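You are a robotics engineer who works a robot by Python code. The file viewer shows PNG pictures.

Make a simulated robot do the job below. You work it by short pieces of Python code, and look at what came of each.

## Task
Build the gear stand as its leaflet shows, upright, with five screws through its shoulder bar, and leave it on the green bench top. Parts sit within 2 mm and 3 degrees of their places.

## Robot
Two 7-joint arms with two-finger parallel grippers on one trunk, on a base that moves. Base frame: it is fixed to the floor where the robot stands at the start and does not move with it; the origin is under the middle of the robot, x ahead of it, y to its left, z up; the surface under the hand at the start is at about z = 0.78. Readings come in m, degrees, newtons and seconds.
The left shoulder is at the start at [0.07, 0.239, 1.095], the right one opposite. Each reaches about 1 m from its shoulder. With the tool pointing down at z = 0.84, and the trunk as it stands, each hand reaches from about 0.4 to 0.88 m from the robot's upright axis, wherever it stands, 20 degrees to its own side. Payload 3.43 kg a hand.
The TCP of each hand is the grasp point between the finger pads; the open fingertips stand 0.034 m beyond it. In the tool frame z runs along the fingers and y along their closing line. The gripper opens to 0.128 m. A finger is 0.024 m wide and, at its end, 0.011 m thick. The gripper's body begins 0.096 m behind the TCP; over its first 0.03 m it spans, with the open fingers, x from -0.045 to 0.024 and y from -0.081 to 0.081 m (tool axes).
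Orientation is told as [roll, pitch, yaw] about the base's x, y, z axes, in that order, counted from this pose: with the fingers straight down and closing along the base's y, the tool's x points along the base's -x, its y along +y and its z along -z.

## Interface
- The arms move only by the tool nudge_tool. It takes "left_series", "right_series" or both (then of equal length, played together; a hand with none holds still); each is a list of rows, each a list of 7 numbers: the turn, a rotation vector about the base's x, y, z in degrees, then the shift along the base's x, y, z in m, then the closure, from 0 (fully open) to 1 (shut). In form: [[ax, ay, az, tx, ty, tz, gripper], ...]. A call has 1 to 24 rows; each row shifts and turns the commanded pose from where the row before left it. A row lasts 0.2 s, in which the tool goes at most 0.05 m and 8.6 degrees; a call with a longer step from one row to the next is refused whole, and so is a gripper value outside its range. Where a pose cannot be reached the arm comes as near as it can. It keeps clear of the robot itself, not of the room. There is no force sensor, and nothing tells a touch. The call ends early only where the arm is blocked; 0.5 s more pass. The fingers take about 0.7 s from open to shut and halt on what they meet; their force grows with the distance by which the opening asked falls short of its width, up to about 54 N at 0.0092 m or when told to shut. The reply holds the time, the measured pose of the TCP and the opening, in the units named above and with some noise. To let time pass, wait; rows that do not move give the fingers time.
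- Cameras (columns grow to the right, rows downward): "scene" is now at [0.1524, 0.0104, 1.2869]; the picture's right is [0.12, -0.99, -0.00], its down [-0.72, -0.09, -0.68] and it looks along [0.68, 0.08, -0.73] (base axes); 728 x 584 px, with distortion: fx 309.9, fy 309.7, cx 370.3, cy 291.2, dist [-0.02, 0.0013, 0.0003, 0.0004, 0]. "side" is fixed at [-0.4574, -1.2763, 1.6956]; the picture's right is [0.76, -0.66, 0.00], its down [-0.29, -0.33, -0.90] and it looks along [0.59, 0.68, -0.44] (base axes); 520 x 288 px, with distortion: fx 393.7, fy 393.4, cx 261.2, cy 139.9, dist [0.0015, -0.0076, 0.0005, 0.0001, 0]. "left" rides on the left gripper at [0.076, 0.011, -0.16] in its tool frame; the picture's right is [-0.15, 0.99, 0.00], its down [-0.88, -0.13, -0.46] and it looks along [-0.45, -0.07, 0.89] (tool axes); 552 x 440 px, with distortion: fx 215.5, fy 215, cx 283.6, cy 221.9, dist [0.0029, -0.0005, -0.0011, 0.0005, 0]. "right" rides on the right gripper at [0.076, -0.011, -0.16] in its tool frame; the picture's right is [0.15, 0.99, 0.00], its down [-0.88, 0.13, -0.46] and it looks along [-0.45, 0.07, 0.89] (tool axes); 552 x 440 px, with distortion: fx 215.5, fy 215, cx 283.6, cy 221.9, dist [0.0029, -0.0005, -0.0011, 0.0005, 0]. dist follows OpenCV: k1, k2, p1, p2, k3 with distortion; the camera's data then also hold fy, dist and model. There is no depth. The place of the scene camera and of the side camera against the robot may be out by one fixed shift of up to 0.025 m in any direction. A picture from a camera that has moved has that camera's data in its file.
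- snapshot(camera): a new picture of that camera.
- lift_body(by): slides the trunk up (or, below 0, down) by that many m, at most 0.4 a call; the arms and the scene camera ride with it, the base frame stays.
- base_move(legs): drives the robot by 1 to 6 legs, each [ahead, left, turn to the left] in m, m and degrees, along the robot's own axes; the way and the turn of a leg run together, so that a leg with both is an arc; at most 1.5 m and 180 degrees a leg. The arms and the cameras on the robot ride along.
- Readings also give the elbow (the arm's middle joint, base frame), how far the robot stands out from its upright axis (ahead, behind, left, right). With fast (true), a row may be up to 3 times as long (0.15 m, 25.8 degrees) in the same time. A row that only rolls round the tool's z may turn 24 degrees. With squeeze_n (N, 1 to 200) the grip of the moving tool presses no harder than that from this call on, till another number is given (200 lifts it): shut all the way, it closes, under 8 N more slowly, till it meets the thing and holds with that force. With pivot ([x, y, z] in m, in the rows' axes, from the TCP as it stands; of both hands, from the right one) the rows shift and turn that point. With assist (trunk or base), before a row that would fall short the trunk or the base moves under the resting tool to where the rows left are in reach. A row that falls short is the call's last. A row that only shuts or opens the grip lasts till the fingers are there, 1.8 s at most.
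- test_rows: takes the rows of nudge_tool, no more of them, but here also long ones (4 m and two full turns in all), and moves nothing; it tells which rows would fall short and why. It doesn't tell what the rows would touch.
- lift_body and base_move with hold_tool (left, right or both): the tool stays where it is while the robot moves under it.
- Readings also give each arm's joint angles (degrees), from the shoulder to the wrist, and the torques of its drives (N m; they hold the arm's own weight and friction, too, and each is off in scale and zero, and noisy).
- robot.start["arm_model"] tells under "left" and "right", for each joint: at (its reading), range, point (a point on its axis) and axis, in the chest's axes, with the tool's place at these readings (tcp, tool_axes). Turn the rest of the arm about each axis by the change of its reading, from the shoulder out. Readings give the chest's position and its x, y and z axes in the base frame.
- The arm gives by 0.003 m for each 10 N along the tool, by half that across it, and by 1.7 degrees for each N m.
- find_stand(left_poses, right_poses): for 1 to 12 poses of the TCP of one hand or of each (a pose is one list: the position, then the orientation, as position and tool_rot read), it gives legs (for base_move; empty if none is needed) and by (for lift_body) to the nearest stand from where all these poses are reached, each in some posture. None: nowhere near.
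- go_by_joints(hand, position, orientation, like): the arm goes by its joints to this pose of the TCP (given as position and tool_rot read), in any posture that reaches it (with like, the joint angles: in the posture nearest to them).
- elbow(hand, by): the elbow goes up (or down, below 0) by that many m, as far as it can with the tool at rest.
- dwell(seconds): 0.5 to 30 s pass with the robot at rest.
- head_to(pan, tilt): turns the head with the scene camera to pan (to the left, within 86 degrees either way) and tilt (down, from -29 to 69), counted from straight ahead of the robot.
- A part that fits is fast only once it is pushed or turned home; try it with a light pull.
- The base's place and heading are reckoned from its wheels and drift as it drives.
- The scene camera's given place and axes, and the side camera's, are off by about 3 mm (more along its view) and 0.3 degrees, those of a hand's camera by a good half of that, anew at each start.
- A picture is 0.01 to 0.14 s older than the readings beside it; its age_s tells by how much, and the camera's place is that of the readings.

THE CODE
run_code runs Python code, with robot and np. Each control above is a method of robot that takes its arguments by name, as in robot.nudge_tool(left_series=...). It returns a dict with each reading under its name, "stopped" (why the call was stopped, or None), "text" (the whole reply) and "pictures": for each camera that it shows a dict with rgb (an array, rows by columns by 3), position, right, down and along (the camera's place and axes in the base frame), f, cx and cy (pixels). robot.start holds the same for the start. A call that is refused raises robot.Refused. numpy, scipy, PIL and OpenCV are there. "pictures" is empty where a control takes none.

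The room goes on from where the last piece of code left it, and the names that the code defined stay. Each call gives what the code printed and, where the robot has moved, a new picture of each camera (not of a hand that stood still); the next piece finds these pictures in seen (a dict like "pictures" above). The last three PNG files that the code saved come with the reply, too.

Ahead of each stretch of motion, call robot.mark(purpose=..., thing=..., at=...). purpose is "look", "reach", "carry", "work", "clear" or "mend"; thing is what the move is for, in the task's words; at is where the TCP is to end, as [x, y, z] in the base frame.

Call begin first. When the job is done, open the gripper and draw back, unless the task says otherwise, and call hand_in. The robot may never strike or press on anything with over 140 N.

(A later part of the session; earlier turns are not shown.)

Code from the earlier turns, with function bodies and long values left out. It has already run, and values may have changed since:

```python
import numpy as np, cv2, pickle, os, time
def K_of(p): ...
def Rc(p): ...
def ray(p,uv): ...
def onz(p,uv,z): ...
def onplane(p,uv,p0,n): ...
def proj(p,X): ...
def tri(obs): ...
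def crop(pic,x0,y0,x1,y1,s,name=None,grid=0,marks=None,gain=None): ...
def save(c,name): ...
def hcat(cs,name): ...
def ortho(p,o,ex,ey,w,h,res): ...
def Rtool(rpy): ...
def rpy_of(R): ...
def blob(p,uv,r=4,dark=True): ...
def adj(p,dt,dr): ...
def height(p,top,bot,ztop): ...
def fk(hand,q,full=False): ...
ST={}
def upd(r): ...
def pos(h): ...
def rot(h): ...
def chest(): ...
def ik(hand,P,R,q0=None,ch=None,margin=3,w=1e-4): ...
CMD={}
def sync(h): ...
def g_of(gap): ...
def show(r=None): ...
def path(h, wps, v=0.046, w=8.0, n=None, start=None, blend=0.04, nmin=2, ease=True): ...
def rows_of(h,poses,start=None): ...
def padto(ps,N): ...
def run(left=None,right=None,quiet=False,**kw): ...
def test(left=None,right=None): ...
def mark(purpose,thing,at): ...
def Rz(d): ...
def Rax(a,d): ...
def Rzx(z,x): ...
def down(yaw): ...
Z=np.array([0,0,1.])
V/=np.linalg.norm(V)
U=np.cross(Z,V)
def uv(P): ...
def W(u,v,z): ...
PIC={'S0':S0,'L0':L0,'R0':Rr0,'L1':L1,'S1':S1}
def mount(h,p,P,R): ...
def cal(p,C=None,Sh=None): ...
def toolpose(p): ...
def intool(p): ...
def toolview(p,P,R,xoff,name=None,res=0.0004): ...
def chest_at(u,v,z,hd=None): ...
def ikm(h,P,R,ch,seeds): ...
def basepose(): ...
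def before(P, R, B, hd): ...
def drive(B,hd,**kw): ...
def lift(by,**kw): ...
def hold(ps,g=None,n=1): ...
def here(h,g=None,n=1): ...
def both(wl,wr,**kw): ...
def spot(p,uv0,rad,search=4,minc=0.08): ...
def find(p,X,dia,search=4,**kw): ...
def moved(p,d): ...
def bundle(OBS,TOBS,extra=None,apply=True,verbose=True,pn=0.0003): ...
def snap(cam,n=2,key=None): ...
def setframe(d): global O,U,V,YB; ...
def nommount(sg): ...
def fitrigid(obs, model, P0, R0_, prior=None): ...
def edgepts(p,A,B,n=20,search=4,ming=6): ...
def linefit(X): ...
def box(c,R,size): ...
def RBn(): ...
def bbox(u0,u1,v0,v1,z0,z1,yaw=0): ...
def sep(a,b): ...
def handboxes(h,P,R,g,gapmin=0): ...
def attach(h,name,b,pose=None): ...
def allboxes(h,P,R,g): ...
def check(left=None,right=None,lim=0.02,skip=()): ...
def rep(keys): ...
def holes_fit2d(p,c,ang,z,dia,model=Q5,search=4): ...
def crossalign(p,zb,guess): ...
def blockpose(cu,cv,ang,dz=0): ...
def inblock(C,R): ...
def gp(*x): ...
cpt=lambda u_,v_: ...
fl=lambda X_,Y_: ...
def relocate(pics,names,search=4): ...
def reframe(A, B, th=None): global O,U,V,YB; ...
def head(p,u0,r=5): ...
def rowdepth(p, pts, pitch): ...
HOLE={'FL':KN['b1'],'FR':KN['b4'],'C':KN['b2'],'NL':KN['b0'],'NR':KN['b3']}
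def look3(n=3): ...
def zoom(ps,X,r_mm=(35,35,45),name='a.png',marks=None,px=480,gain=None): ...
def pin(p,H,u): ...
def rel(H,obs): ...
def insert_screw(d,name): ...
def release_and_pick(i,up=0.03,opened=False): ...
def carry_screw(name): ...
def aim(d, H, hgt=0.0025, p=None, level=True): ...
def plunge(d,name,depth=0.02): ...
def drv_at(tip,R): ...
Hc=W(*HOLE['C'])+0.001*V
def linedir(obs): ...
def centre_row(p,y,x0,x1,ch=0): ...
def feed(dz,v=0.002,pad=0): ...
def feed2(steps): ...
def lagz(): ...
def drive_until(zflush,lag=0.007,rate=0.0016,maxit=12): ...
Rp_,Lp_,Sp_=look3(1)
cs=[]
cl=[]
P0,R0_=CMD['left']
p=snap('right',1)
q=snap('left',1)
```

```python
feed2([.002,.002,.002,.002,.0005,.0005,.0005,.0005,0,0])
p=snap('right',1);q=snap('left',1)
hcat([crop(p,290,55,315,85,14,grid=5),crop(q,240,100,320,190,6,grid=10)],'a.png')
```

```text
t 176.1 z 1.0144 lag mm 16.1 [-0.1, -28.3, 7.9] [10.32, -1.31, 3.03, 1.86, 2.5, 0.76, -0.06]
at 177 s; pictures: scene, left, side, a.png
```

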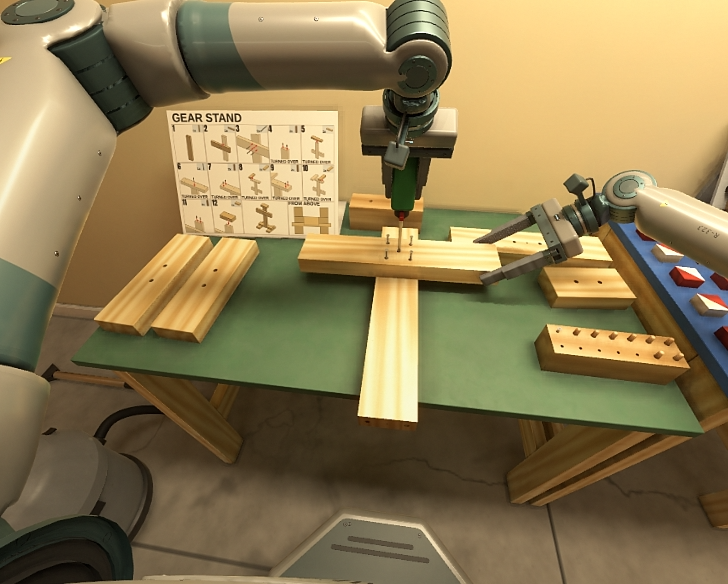

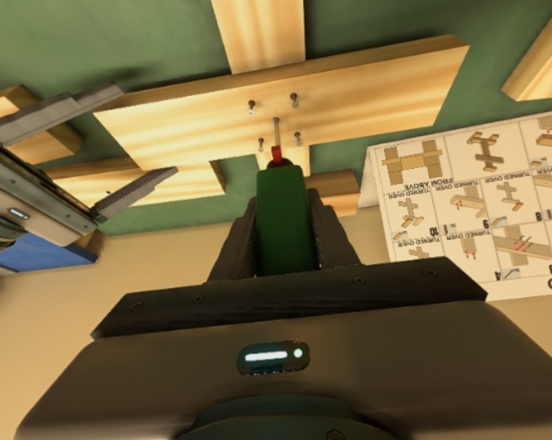

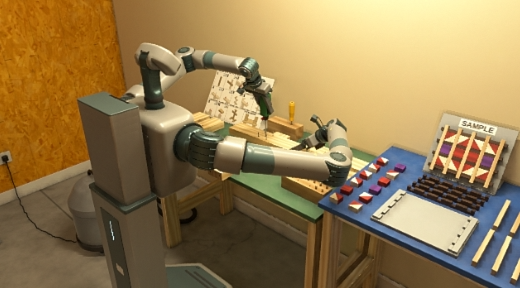

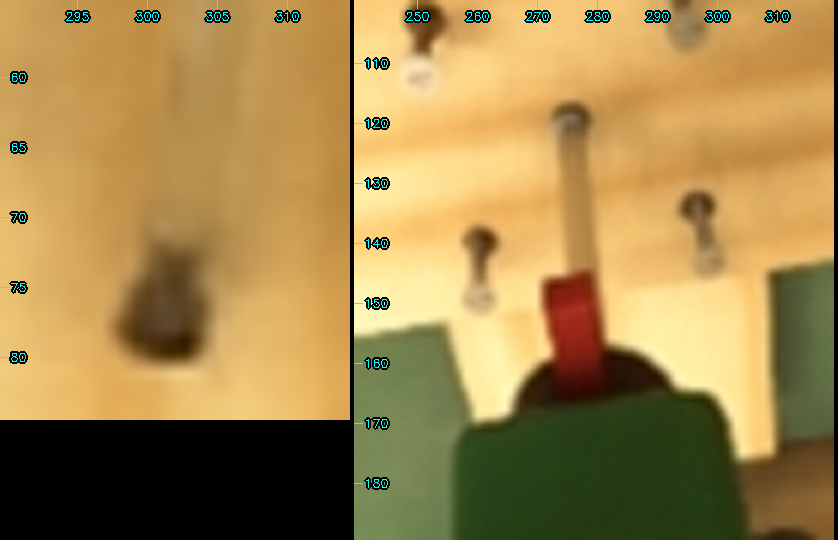

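```python
def headlook(X,name='a.png'):
    p=snap('right',1);q=snap('left',1);u=proj(p,X)
    hcat([crop(p,u[0]-14,u[1]-18,u[0]+14,u[1]+10,15,grid=5),crop(q,250,105,305,175,6,grid=10)],name)
feed2([.002,.002,.001,.001,0,0,0])
feed2([.001,0,0])
headlook(Hc)
```

```text
t 180.0 z 1.0089 lag mm 16.6 [-0.3, -28.3, 8.5] [10.4, -0.32, 1.18, 2.28, 2.27, 0.82, -0.38]
t 180.8 z 1.0095 lag mm 18.2 [-0.3, -28.6, 8.1] [9.24, -1.23, 0.95, 1.85, 3.21, 0.36, -0.19]
at 181 s; pictures: scene, left, side, a.png
```

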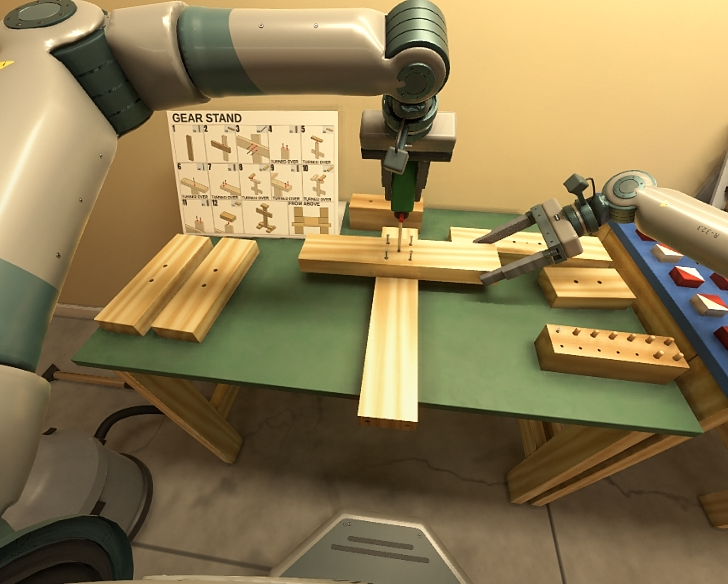

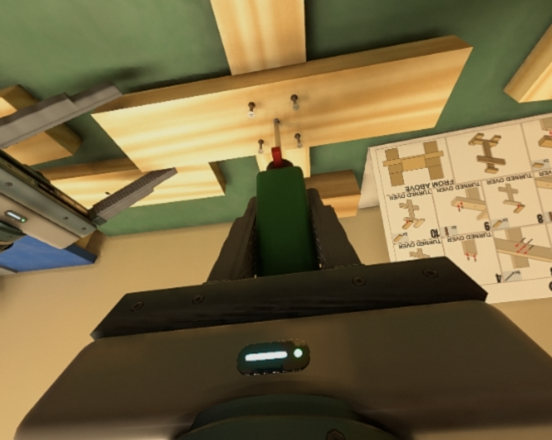

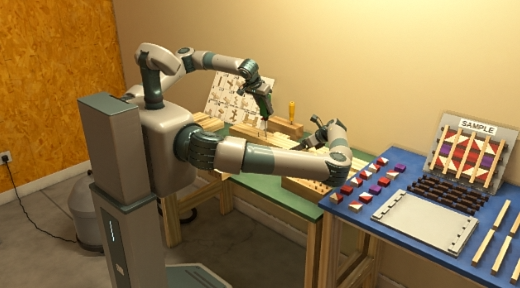

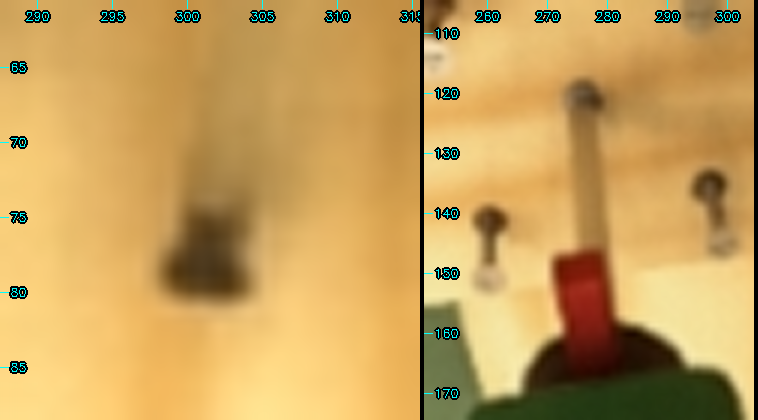

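```python
PC=CMD['left'][0].copy();Rv=CMD['left'][1]
def hop(name,ztcp):
    P0=CMD['left'][0];Pt=PC+(W(*HOLE[name])-W(*HOLE['C']));Pt[2]=ztcp
    up=P0.copy();up[2]=ztcp+0.004
    mark('work','screw',Pt-0.03*Z)
    pl=path('left',[(up,Rv),(Pt+0.004*Z,),(Pt,)],v=0.02,blend=0.005)
    r=run(left=pl);ps=look3(3);X_=W(*HOLE[name])+0.001*V+0.026*Z;zoom(ps,X_,(20,24,28));return ps,X_
(Rp_,Lp_,Sp_),Hh=hop('FL',0.874+0.006+0.1595)
crop(Rp_,270,30,340,100,9,'b.png',grid=5);
```

```text
left [0.7083 0.0498 1.0417] [-0.2, -27.9, 7.1] gap 0.0419 err mm [-0.4  0.7  2.2] deg [-0.1 -0.  -0. ] q [108.4, 21.0, -91.1, 98.1, 80.3, -86.4, 77.2]
right [ 0.7134 -0.1753  0.8619] [-0.3, 51.9, -82.3] gap 0.1036 err mm [-0.6  0.4  3. ] deg [-0.1  0.2  0.3] q [72.9, 49.0, -75.7, 86.7, -55.6, 62.9, -65.6]
t 182.6 chest [0.0435, -0.0765, 1.0956] base [0.0358, -0.0737, 7.5]
at 183 s; pictures: scene, left, side, a.png, b.png
```

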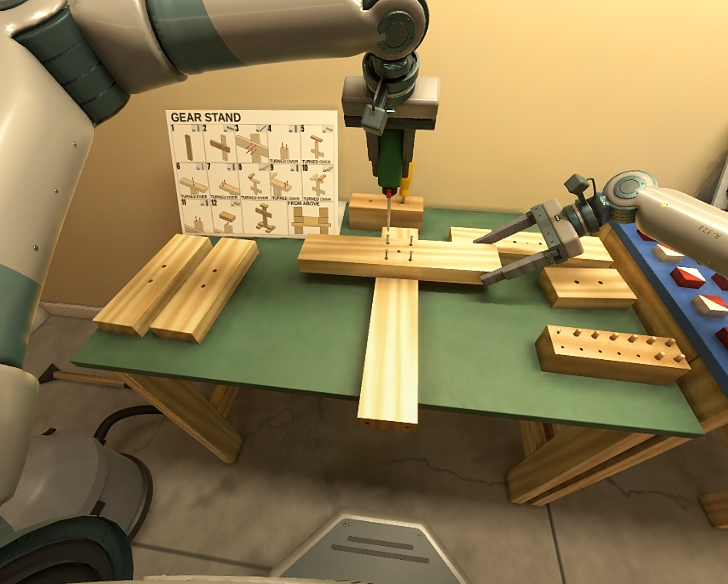

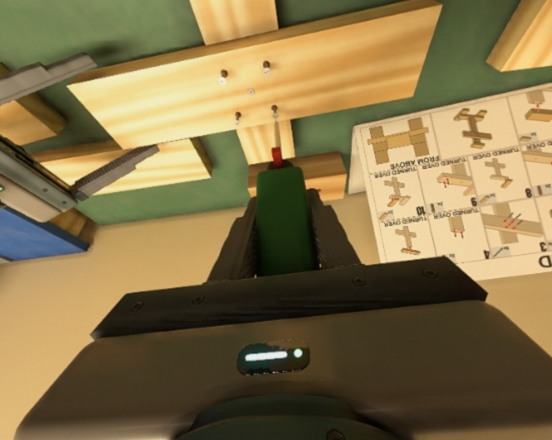

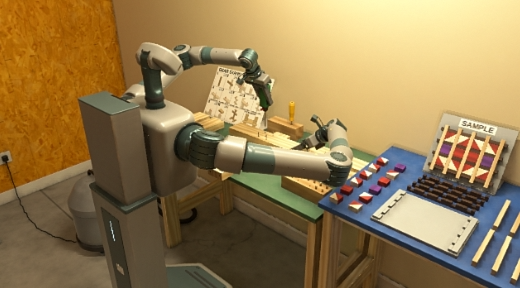

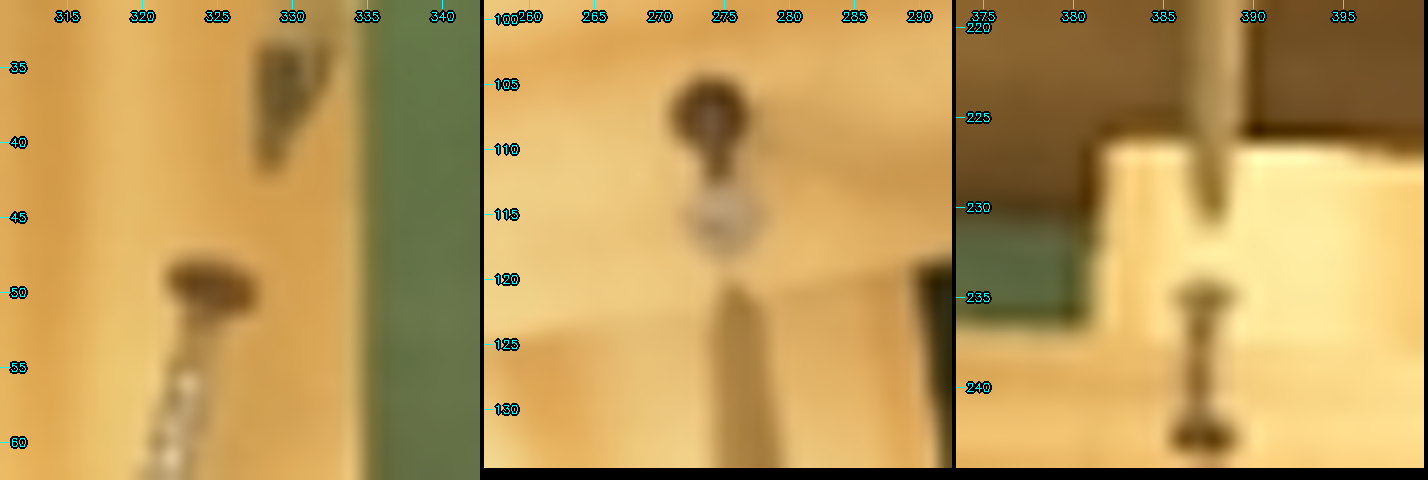

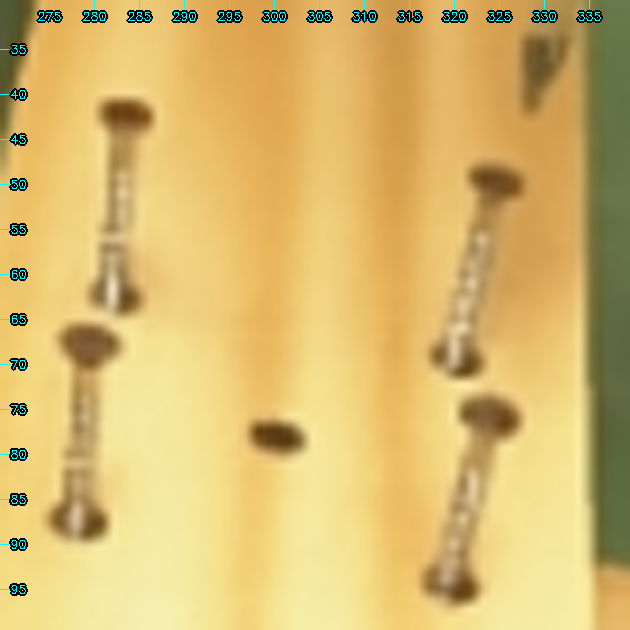

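```python
def engage(d):
    assert np.linalg.norm(d[:2])<0.004
    P0,R0_=CMD['left'];P1=P0-d*[1,1,0];z0=pos('left')[2]
    pl=path('left',[(P1-(d[2]-0.004)*Z,),(P1-(d[2]+0.005)*Z,)],v=0.004,blend=0.001)
    r=run(left=pl,quiet=True);print('engage went',round(z0-pos('left')[2],4),'gap was',d[2].round(4));return z0-d[2]
def screwin(zhead,travel=0.0248):
    # zhead: TCP height at which the tip was level with the head's top
    zfl=zhead-travel;rate=0.0028
    feed2([.003,.003,.002]+[.0009]*12)
    for it in range(8):
        z=pos('left')[2];rem=z-zfl;n=int(np.clip(rem/rate/0.2,4,16));t0=ST['clock']
        lag=0.0185-0.3*max(rem-rate*.2*n,0);tot=max(lag+min(rate*.2*n,max(rem+.001,0.001))-lagz(),0)
        feed2([tot/n]*n);dz=z-pos('left')[2];print('   rate',round(dz/(ST['clock']-t0)*1e3,2),'rem',round((pos('left')[2]-zfl)*1e3,1))
        if dz<0.0007: break
d=rel(Hh,[(Rp_,(324.6,49.4),(328.5,42.3)),(Lp_,(275.0,115.4),(275.8,120)),(Sp_,(387.4,234.9),(387.8,231.3))])
zh=engage(d)
headlook(Hh,'b.png')
```

```text
tip-hole u,v,z mm [-0.   2.2  7.6] [array([-0.15,  0.02]), array([-0.26,  0.34]), array([-0.19,  0.07])]
engage went 0.0114 gap was 0.0076
at 184 s; pictures: scene, left, side, b.png
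```

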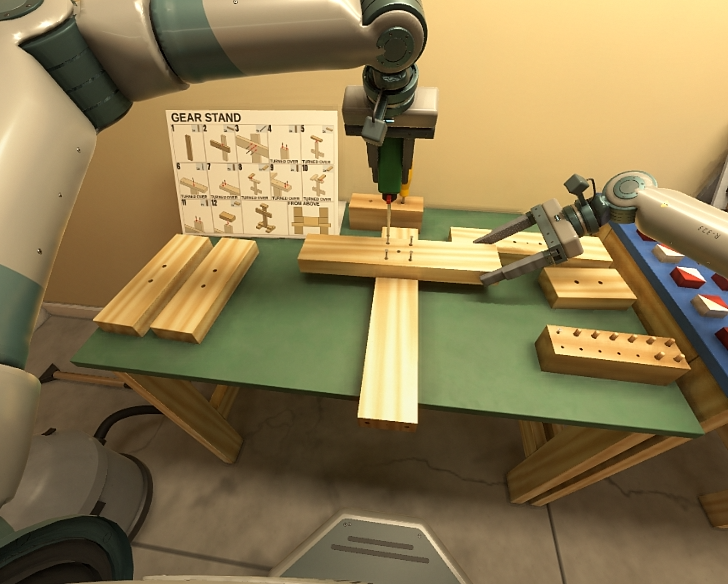

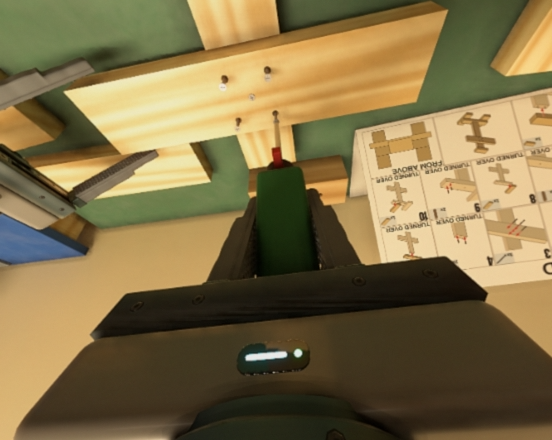

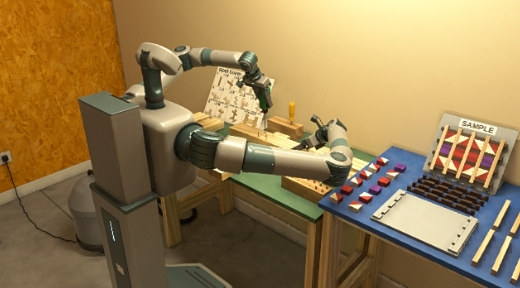

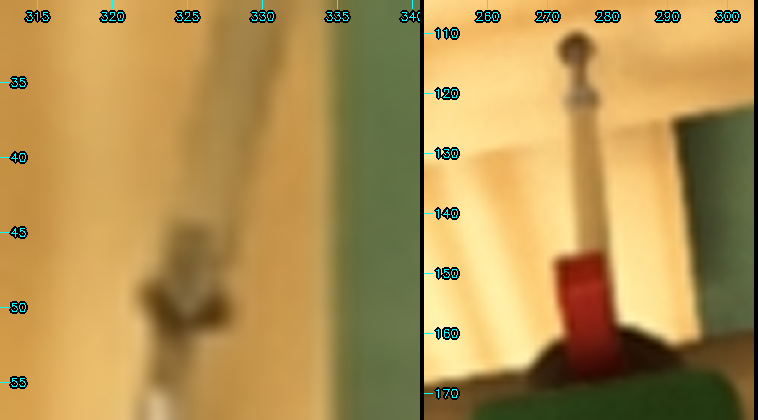

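```python
screwin(zh)
headlook(W(*HOLE['FL']),'b.png')
```

```text
t 187.4 z 1.022 lag mm 13.9 [-0.2, -28.5, 7.7] [13.22, -1.0, 4.27, 1.33, 2.34, 0.23, -0.28]
t 191.0 z 1.0131 lag mm 17.4 [-0.3, -28.7, 8.0] [8.64, -2.17, 1.87, 1.46, 2.91, 0.35, -0.34]
   rate 2.47 rem 3.8
t 192.6 z 1.0088 lag mm 17.4 [-0.3, -28.7, 8.4] [9.39, -1.9, 1.7, 2.19, 2.89, 0.4, -0.23]
   rate 2.69 rem -0.5
t 193.6 z 1.0053 lag mm 16.0 [-0.4, -28.7, 8.2] [9.2, -1.45, 1.3, 2.27, 2.68, 0.25, -0.18]
   rate 3.5 rem -4.0
t 194.7 z 1.0042 lag mm 18.4 [-0.2, -28.8, 8.4] [6.13, -2.86, -0.55, 2.44, 3.31, 0.54, -0.46]
   rate 1.0 rem -5.1
t 195.6 z 1.0038 lag mm 19.1 [-0.1, -28.7, 8.2] [5.74, -3.74, -0.71, 2.95, 3.84, 0.49, -0.1]
   rate 0.44 rem -5.5
at 196 s; pictures: scene, left, side, b.png
```

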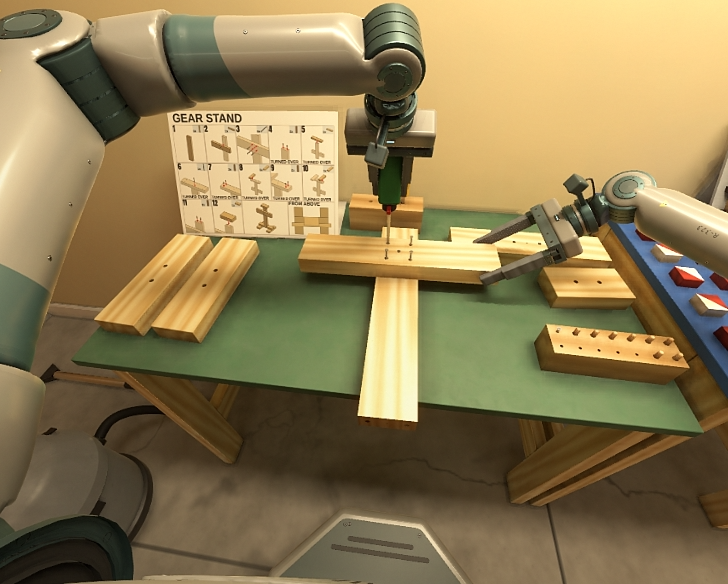

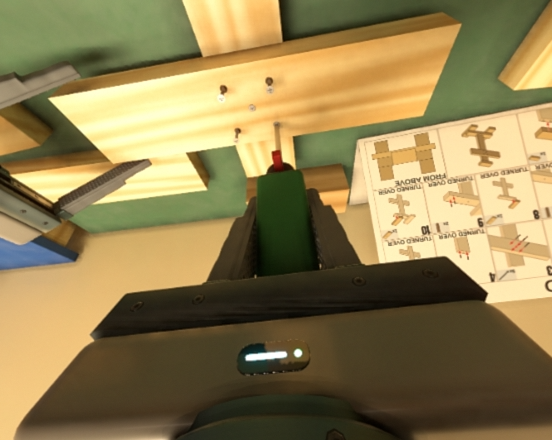

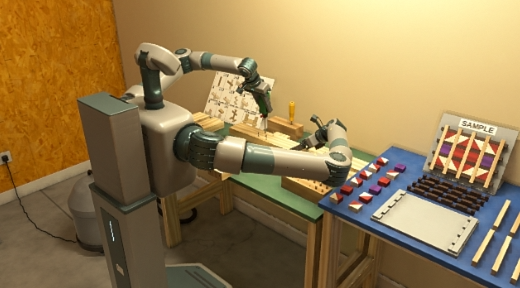

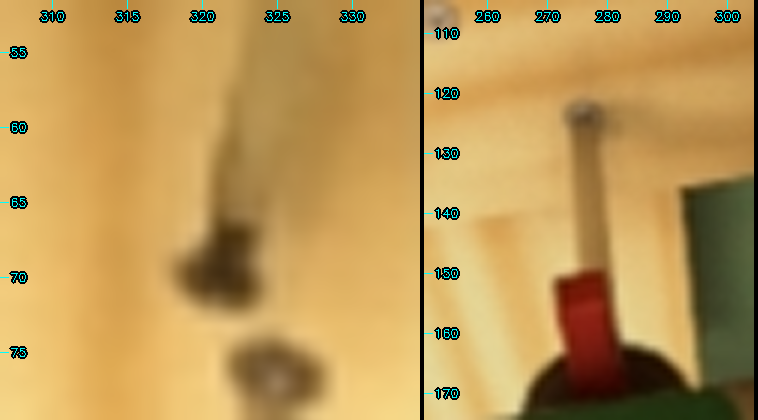

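```python
PC=PC-0.003*V
(Rp_,Lp_,Sp_),Hh=hop('NR',0.874+0.005+0.1545)
crop(Rp_,260,0,340,100,7,'b.png',grid=5);
```

```text
left [ 0.6623 -0.0073  1.0356] [-0.2, -27.8, 7.1] gap 0.0419 err mm [-0.6  0.3  2.1] deg [-0.1  0.1 -0. ] q [109.4, 16.1, -90.7, 103.8, 81.0, -88.6, 87.6]
right [ 0.714  -0.1743  0.8606] [-0.2, 51.9, -82.3] gap 0.1036 err mm [-0.   1.4  1.7] deg [-0.1  0.1  0.2] q [72.9, 48.9, -75.7, 86.7, -55.6, 62.9, -65.6]
t 197.8 chest [0.0439, -0.0756, 1.095] base [0.0358, -0.0737, 7.5]
at 198 s; pictures: scene, left, side, a.png, b.png
```

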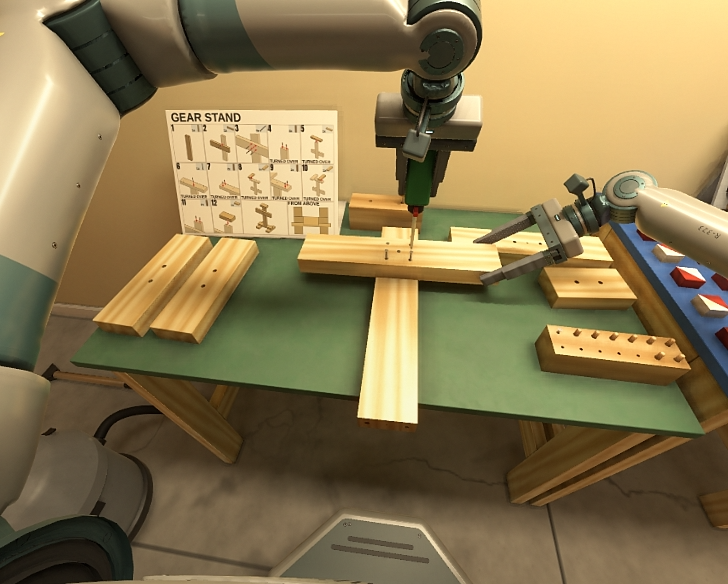

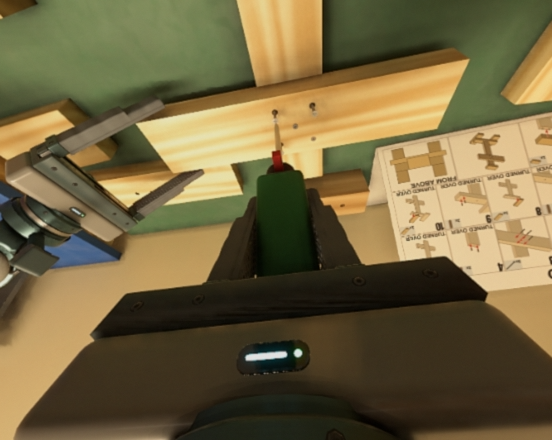

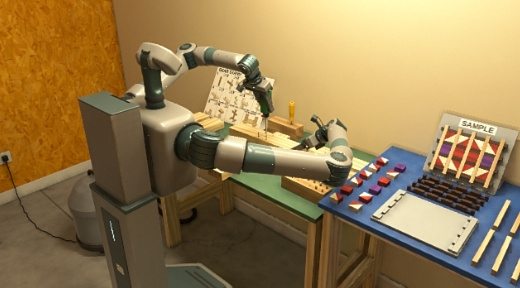

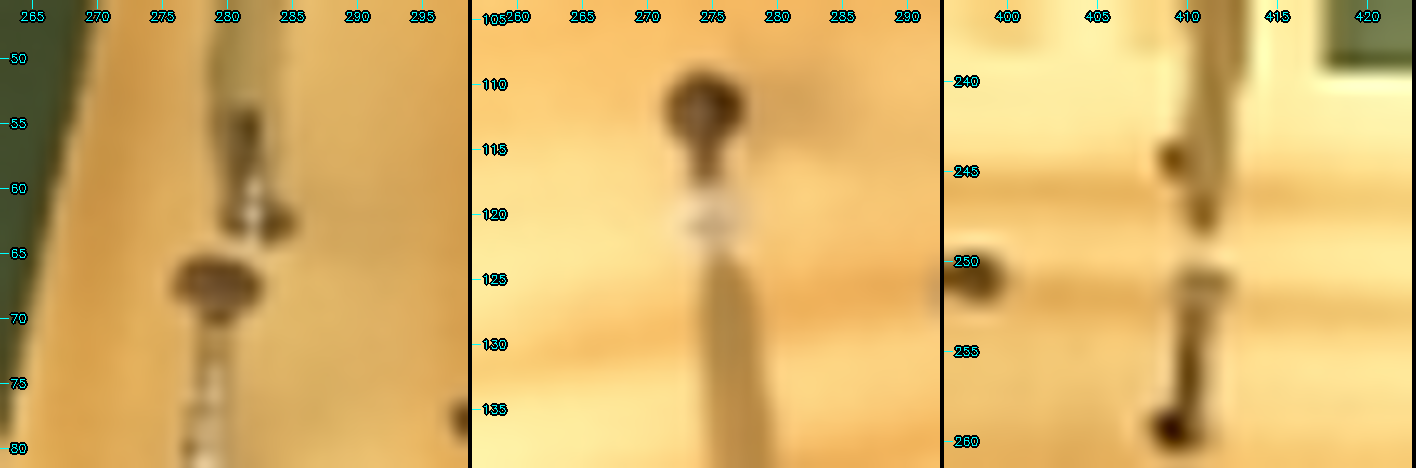

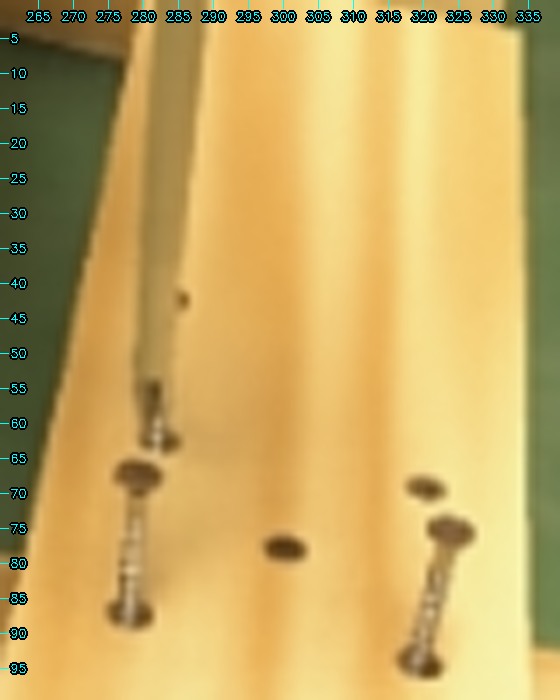

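```python
a=linedir([(Rp_,(285.2,0),(281.3,50)),(Lp_,(275.8,122.6),(277.3,140)),(Sp_,(410.8,248.8),(412,236))]);a*=np.sign(a[2]);print('lean u,v deg',np.degrees([a@U,a@V]))
def screwin(zhead,travel=0.0285):
    zfl=zhead-travel;rate=0.0028
    feed2([.003,.003,.002]+[.0009]*12+[.0007]*9)
    for it in range(6):
        z=pos('left')[2];rem=z-zfl;n=int(np.clip(rem/rate/0.2,3,16));t0=ST['clock']
        tot=max(0.0175+min(rate*.2*n,max(rem,0.0005))-lagz(),0)
        feed2([tot/n]*n);dz=z-pos('left')[2];rt=dz/(ST['clock']-t0);print('   rate',round(rt*1e3,2),'rem',round((pos('left')[2]-zfl)*1e3,1))
        if rt<0.0012 and pos('left')[2]-zfl<0.003: break
d=rel(Hh,[(Rp_,(279.3,66.9),(280.5,61.3)),(Lp_,(275.0,120.0),(275.8,122.6)),(Sp_,(410.9,251.2),(410.8,248.8))])
zh=engage(d)
headlook(Hh,'a.png')
assert 0.0025<zh-pos('left')[2]<0.006
screwin(zh)
headlook(W(*HOLE['NR']),'b.png')
```

```text
lean u,v deg [ 0.4568 -0.9154]
tip-hole u,v,z mm [0.7 0.7 5.4] [array([-0.02, -0.08]), array([0.02, 0.14]), array([0.01, 0.09])]
engage went 0.0066 gap was 0.0054
Traceback (most recent call last):
  File "code88", line 14, in <module>
    assert 0.0025<zh-pos('left')[2]<0.006
           ^^^^^^^^^^^^^^^^^^^^^^^^^^^^^^
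AssertionError
at 200 s; pictures: scene, left, side, a.png
```

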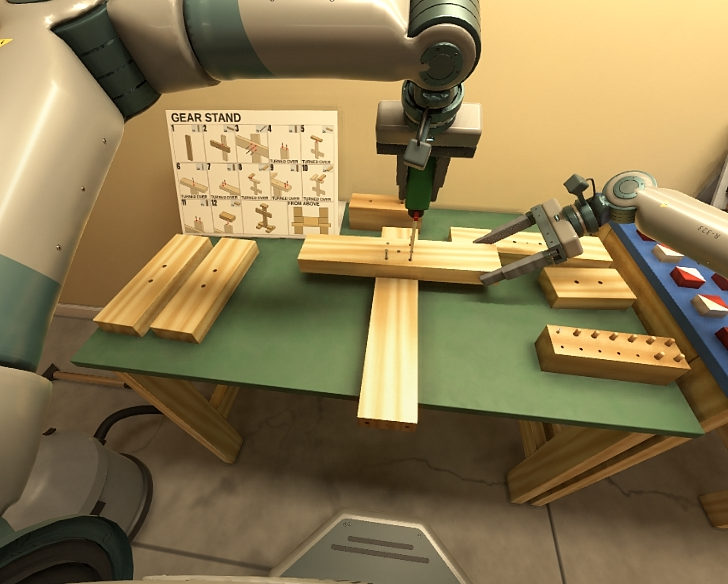

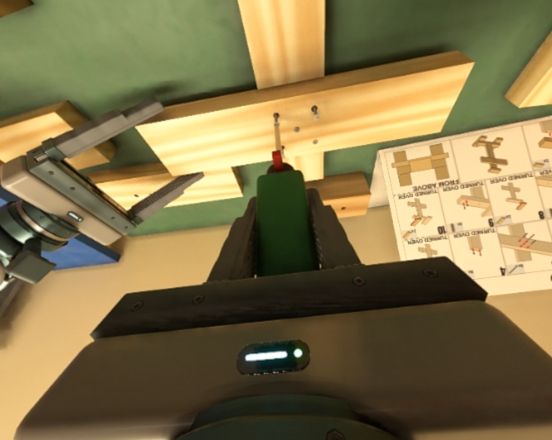

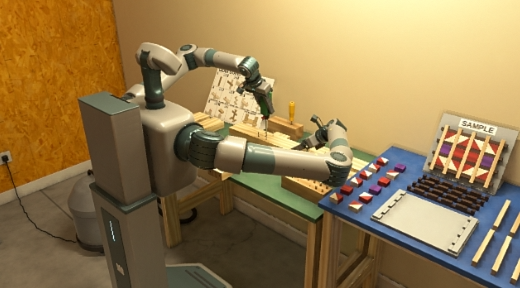

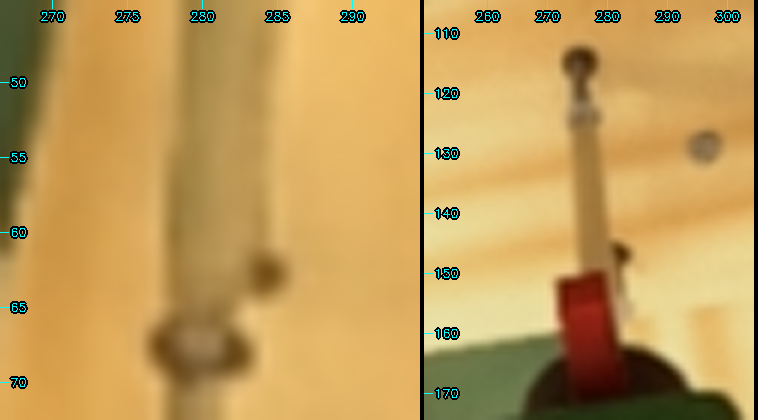

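```python
screwin(pos('left')[2]+0.003)
headlook(W(*HOLE['NR']),'b.png')
```

```text
t 205.5 z 1.0119 lag mm 13.9 [-0.3, -28.6, 8.0] [12.96, -1.73, 3.74, 1.93, 2.16, 1.1, -0.03]
t 208.8 z 1.0042 lag mm 18.2 [-0.2, -28.7, 8.3] [8.07, -0.58, 1.21, 3.12, 3.05, 1.29, -0.32]
   rate 2.33 rem 0.7
t 209.5 z 1.0029 lag mm 16.9 [-0.3, -28.6, 8.6] [8.63, -2.66, 2.27, 1.29, 3.07, 1.0, -0.52]
   rate 1.86 rem -0.6
t 210.2 z 1.0027 lag mm 17.8 [-0.2, -28.7, 8.4] [7.81, -1.38, 1.63, 2.72, 2.83, 1.34, -0.35]
   rate 0.29 rem -0.8
at 210 s; pictures: scene, left, side, b.png
```

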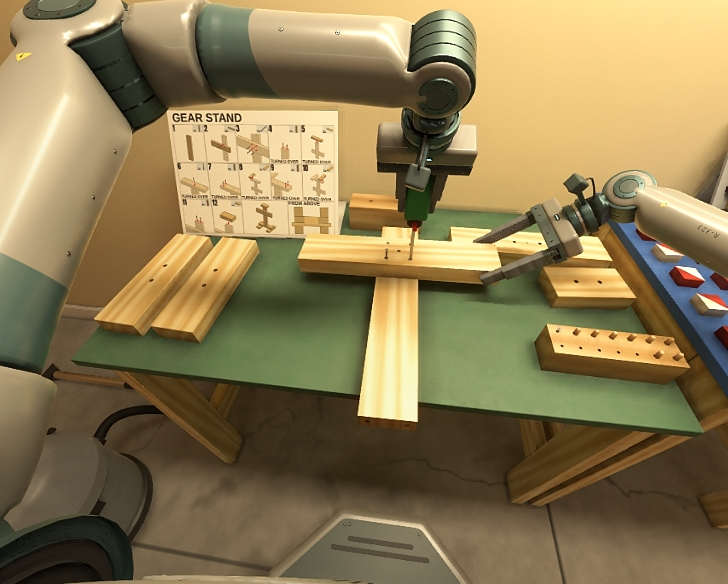

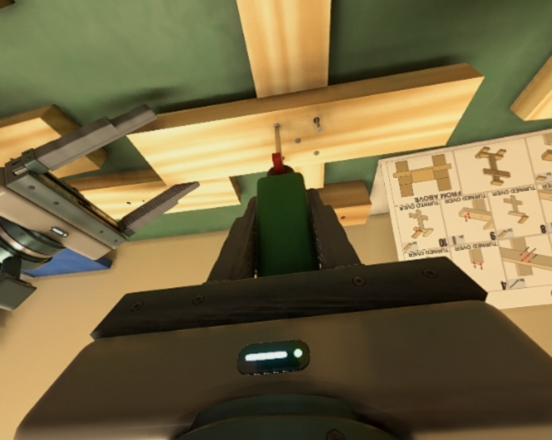

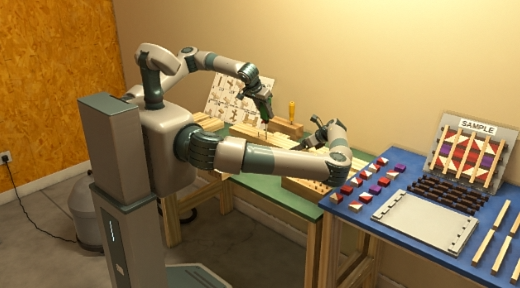

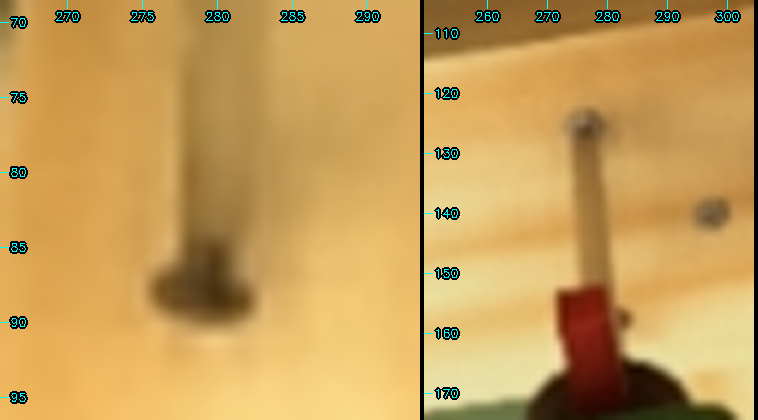

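```python
PC=PC-0.0012*V-0.0005*U
(Rp_,Lp_,Sp_),Hh=hop('FR',0.874+0.005+0.1515)
```

```text
left [ 0.7102 -0.0008  1.0327] [-0.2, -27.9, 7.1] gap 0.0419 err mm [-1.1  0.7  2.2] deg [-0.1 -0.  -0. ] q [108.2, 14.8, -91.8, 94.8, 80.0, -86.2, 80.3]
right [ 0.7133 -0.1754  0.861 ] [-0.2, 52.1, -82.3] gap 0.1036 err mm [-0.7  0.3  2.1] deg [0.1 0.1 0.2] q [73.1, 49.0, -75.7, 86.8, -55.6, 63.0, -65.5]
t 212.2 chest [0.042, -0.0765, 1.0936] base [0.0358, -0.0737, 7.5]
at 212 s; pictures: scene, left, side, a.png
```

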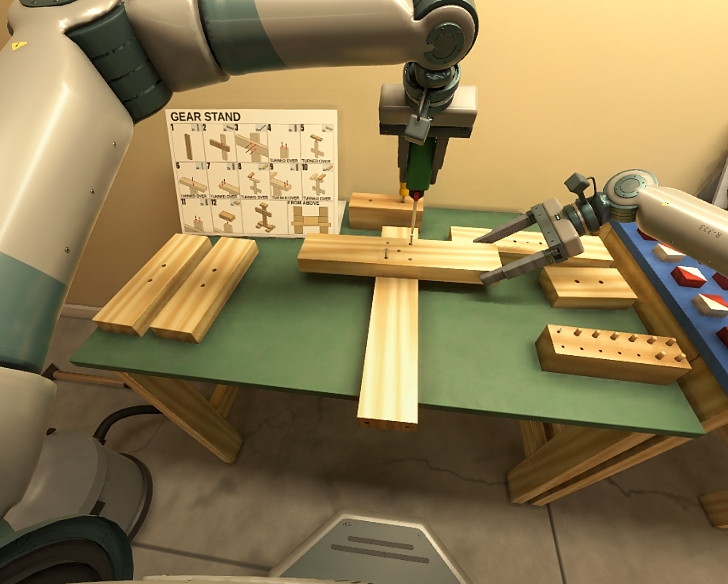

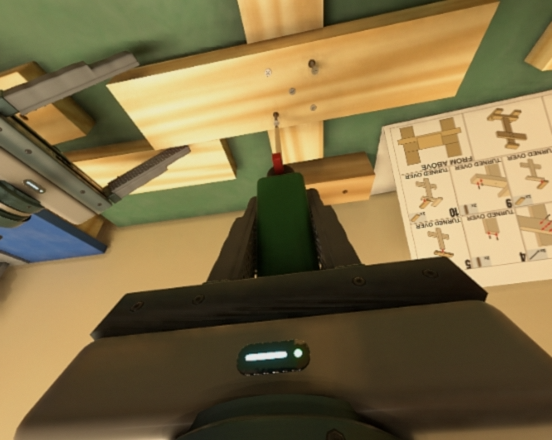

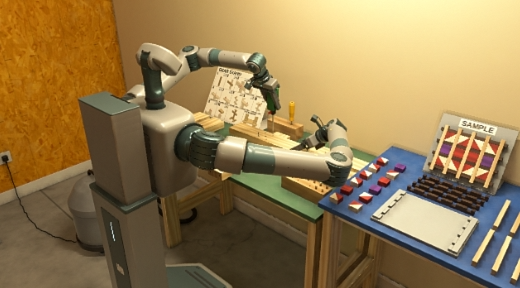

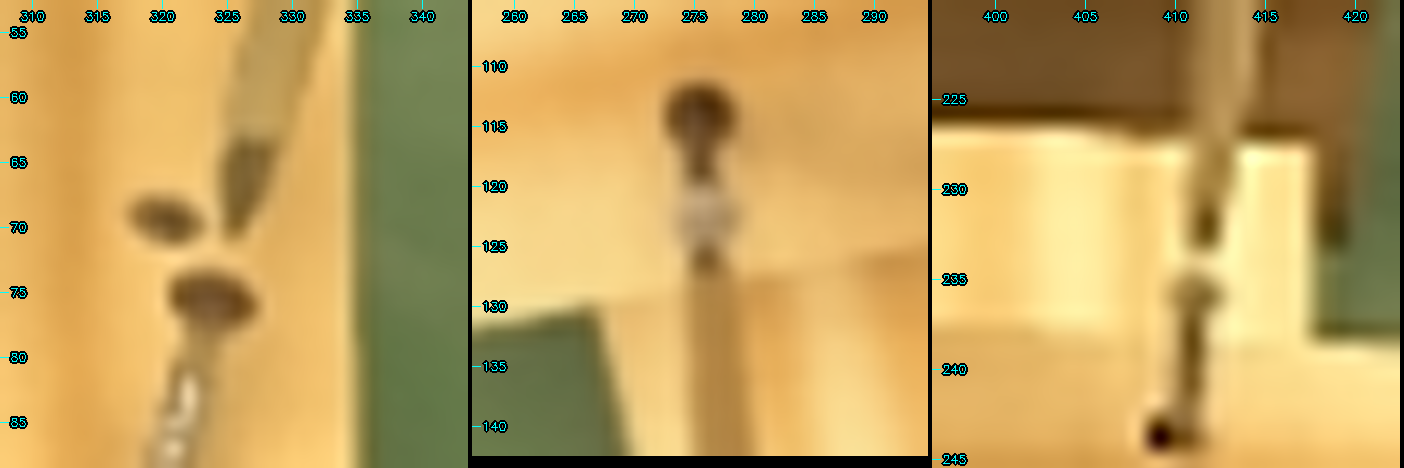

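```python
d=rel(Hh,[(Rp_,(323.9,75.3),(325.3,71.3)),(Lp_,(275.9,122.4),(276.0,124.7)),(Sp_,(411.1,235.7),(411.7,233.6))])
zh=engage(d)
headlook(Hh,'a.png')
assert 0.001<zh-pos('left')[2]<0.006
screwin(pos('left')[2]+0.003)
headlook(W(*HOLE['FR']),'b.png')
```

```text
tip-hole u,v,z mm [-0.5  0.3  4.8] [array([ 0.16, -0.26]), array([-0.29,  0.15]), array([-0.14,  0.16])]
engage went 0.0063 gap was 0.0048
t 219.0 z 1.0096 lag mm 14.0 [-0.4, -28.7, 8.0] [11.39, -1.23, 3.87, 1.26, 2.67, 0.33, -0.29]
t 222.4 z 1.0012 lag mm 17.5 [-0.6, -29.0, 8.7] [7.13, -2.81, -0.06, 2.14, 3.53, 0.31, -0.67]
   rate 2.47 rem 0.3
t 223.2 z 1.0009 lag mm 17.7 [-0.4, -29.0, 8.4] [8.89, -2.37, 0.63, 3.15, 3.57, 0.52, -0.28]
   rate 0.38 rem 0.0
at 223 s; pictures: scene, left, side, a.png, b.png
```

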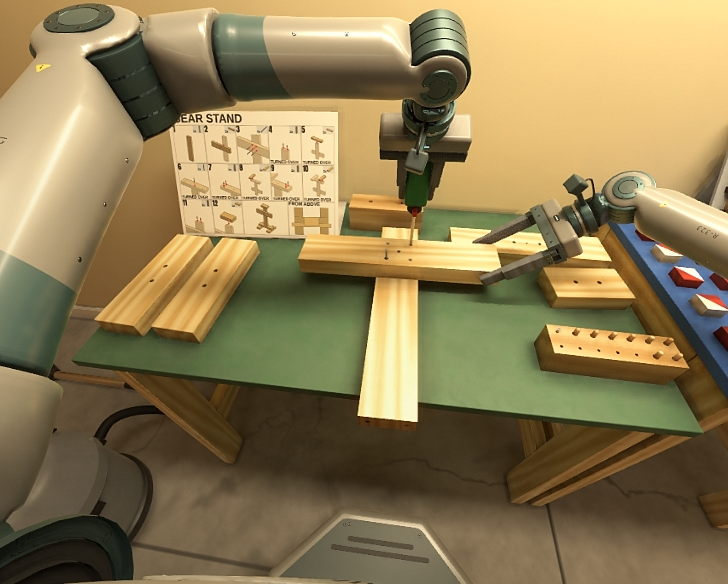

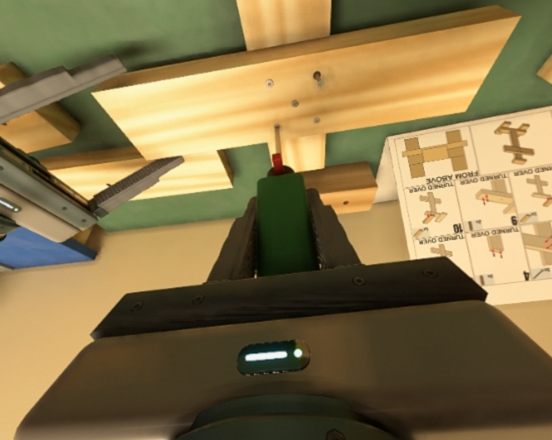

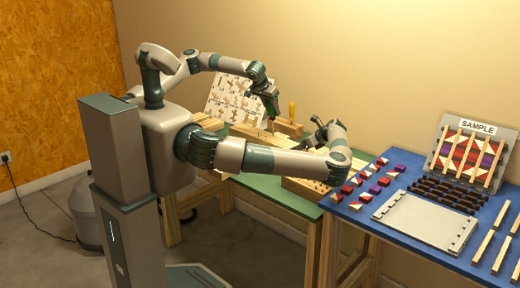

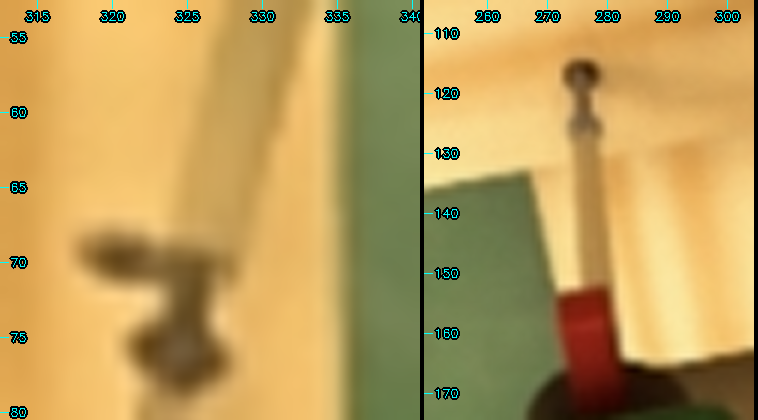

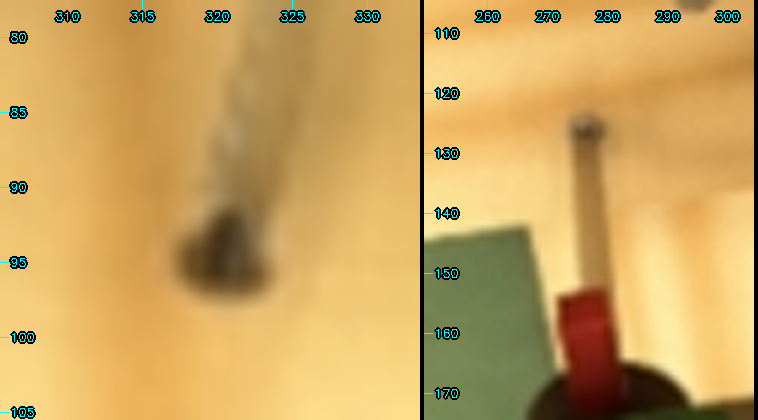

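```python
PC=PC-0.0003*V+0.0003*U
(Rp_,Lp_,Sp_),Hh=hop('NL',0.874+0.005+0.1505)
```

```text
left [0.6533 0.0424 1.0304] [-0.2, -27.9, 7.2] gap 0.0419 err mm [-1.4  0.8  0.9] deg [-0.1 -0.   0.1] q [109.5, 22.7, -91.2, 108.8, 81.0, -88.0, 86.1]
right [ 0.7139 -0.1733  0.8617] [-0.1, 51.9, -82.2] gap 0.1036 err mm [-0.1  2.4  2.8] deg [-0.1  0.   0.2] q [73.1, 49.0, -75.7, 86.8, -55.5, 63.1, -65.5]
t 225.5 chest [0.0436, -0.076, 1.0935] base [0.0358, -0.0737, 7.5]
at 226 s; pictures: scene, left, side, a.png
```

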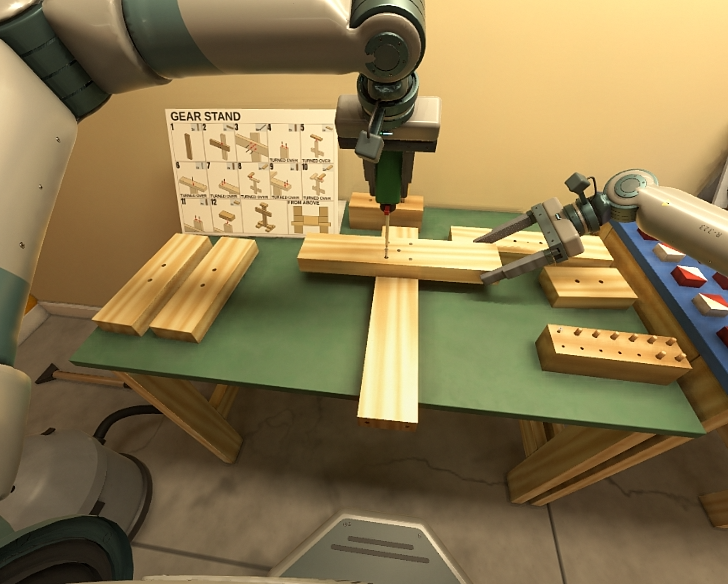

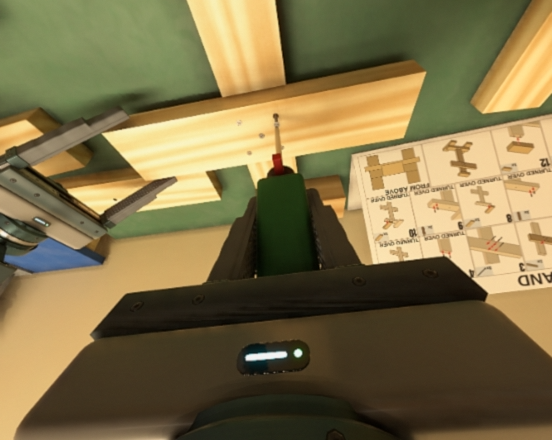

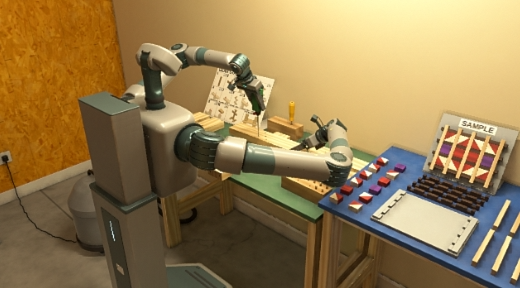

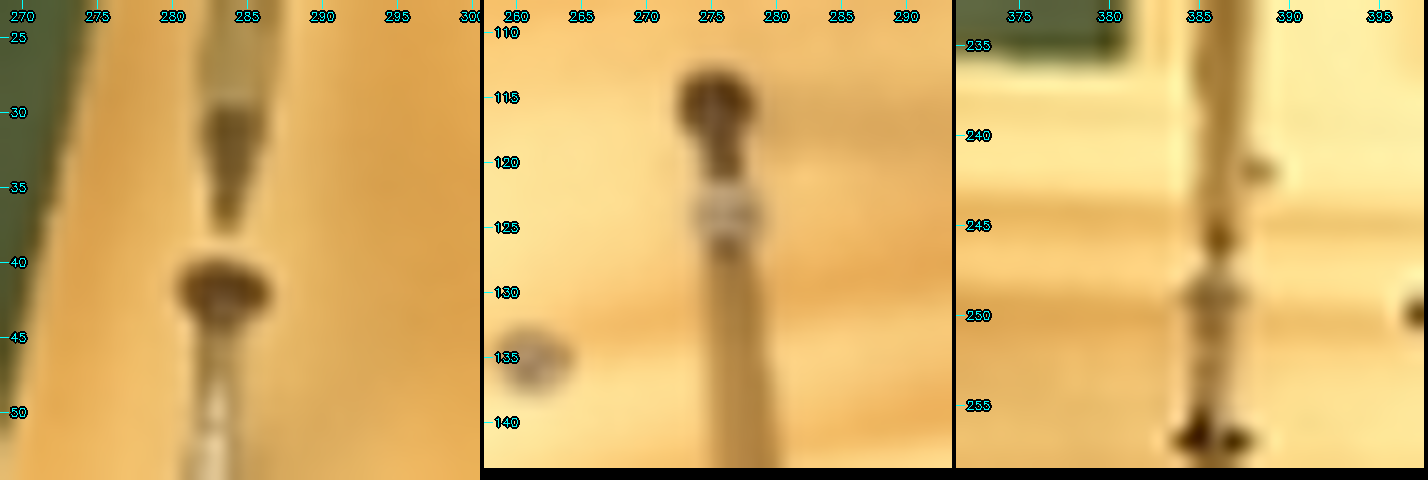

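```python
d=rel(Hh,[(Rp_,(283.4,41.5),(283.4,38.4)),(Lp_,(276.2,124.0),(276.0,125.3)),(Sp_,(385.8,248.8),(386.0,247.3))])
zh=engage(d)
headlook(Hh,'a.png')
assert 0.001<zh-pos('left')[2]<0.006
screwin(pos('left')[2]+0.003)
headlook(W(*HOLE['NL']),'b.png')
```

```text
tip-hole u,v,z mm [-0.4 -0.2  3.5] [array([ 0.14, -0.29]), array([0.  , 0.14]), array([0.03, 0.22])]
engage went 0.0038 gap was 0.0035
Traceback (most recent call last):
  File "code93", line 5, in <module>
    assert 0.001<zh-pos('left')[2]<0.006
           ^^^^^^^^^^^^^^^^^^^^^^^^^^^^^
AssertionError
at 226 s; pictures: scene, left, side, a.png
```

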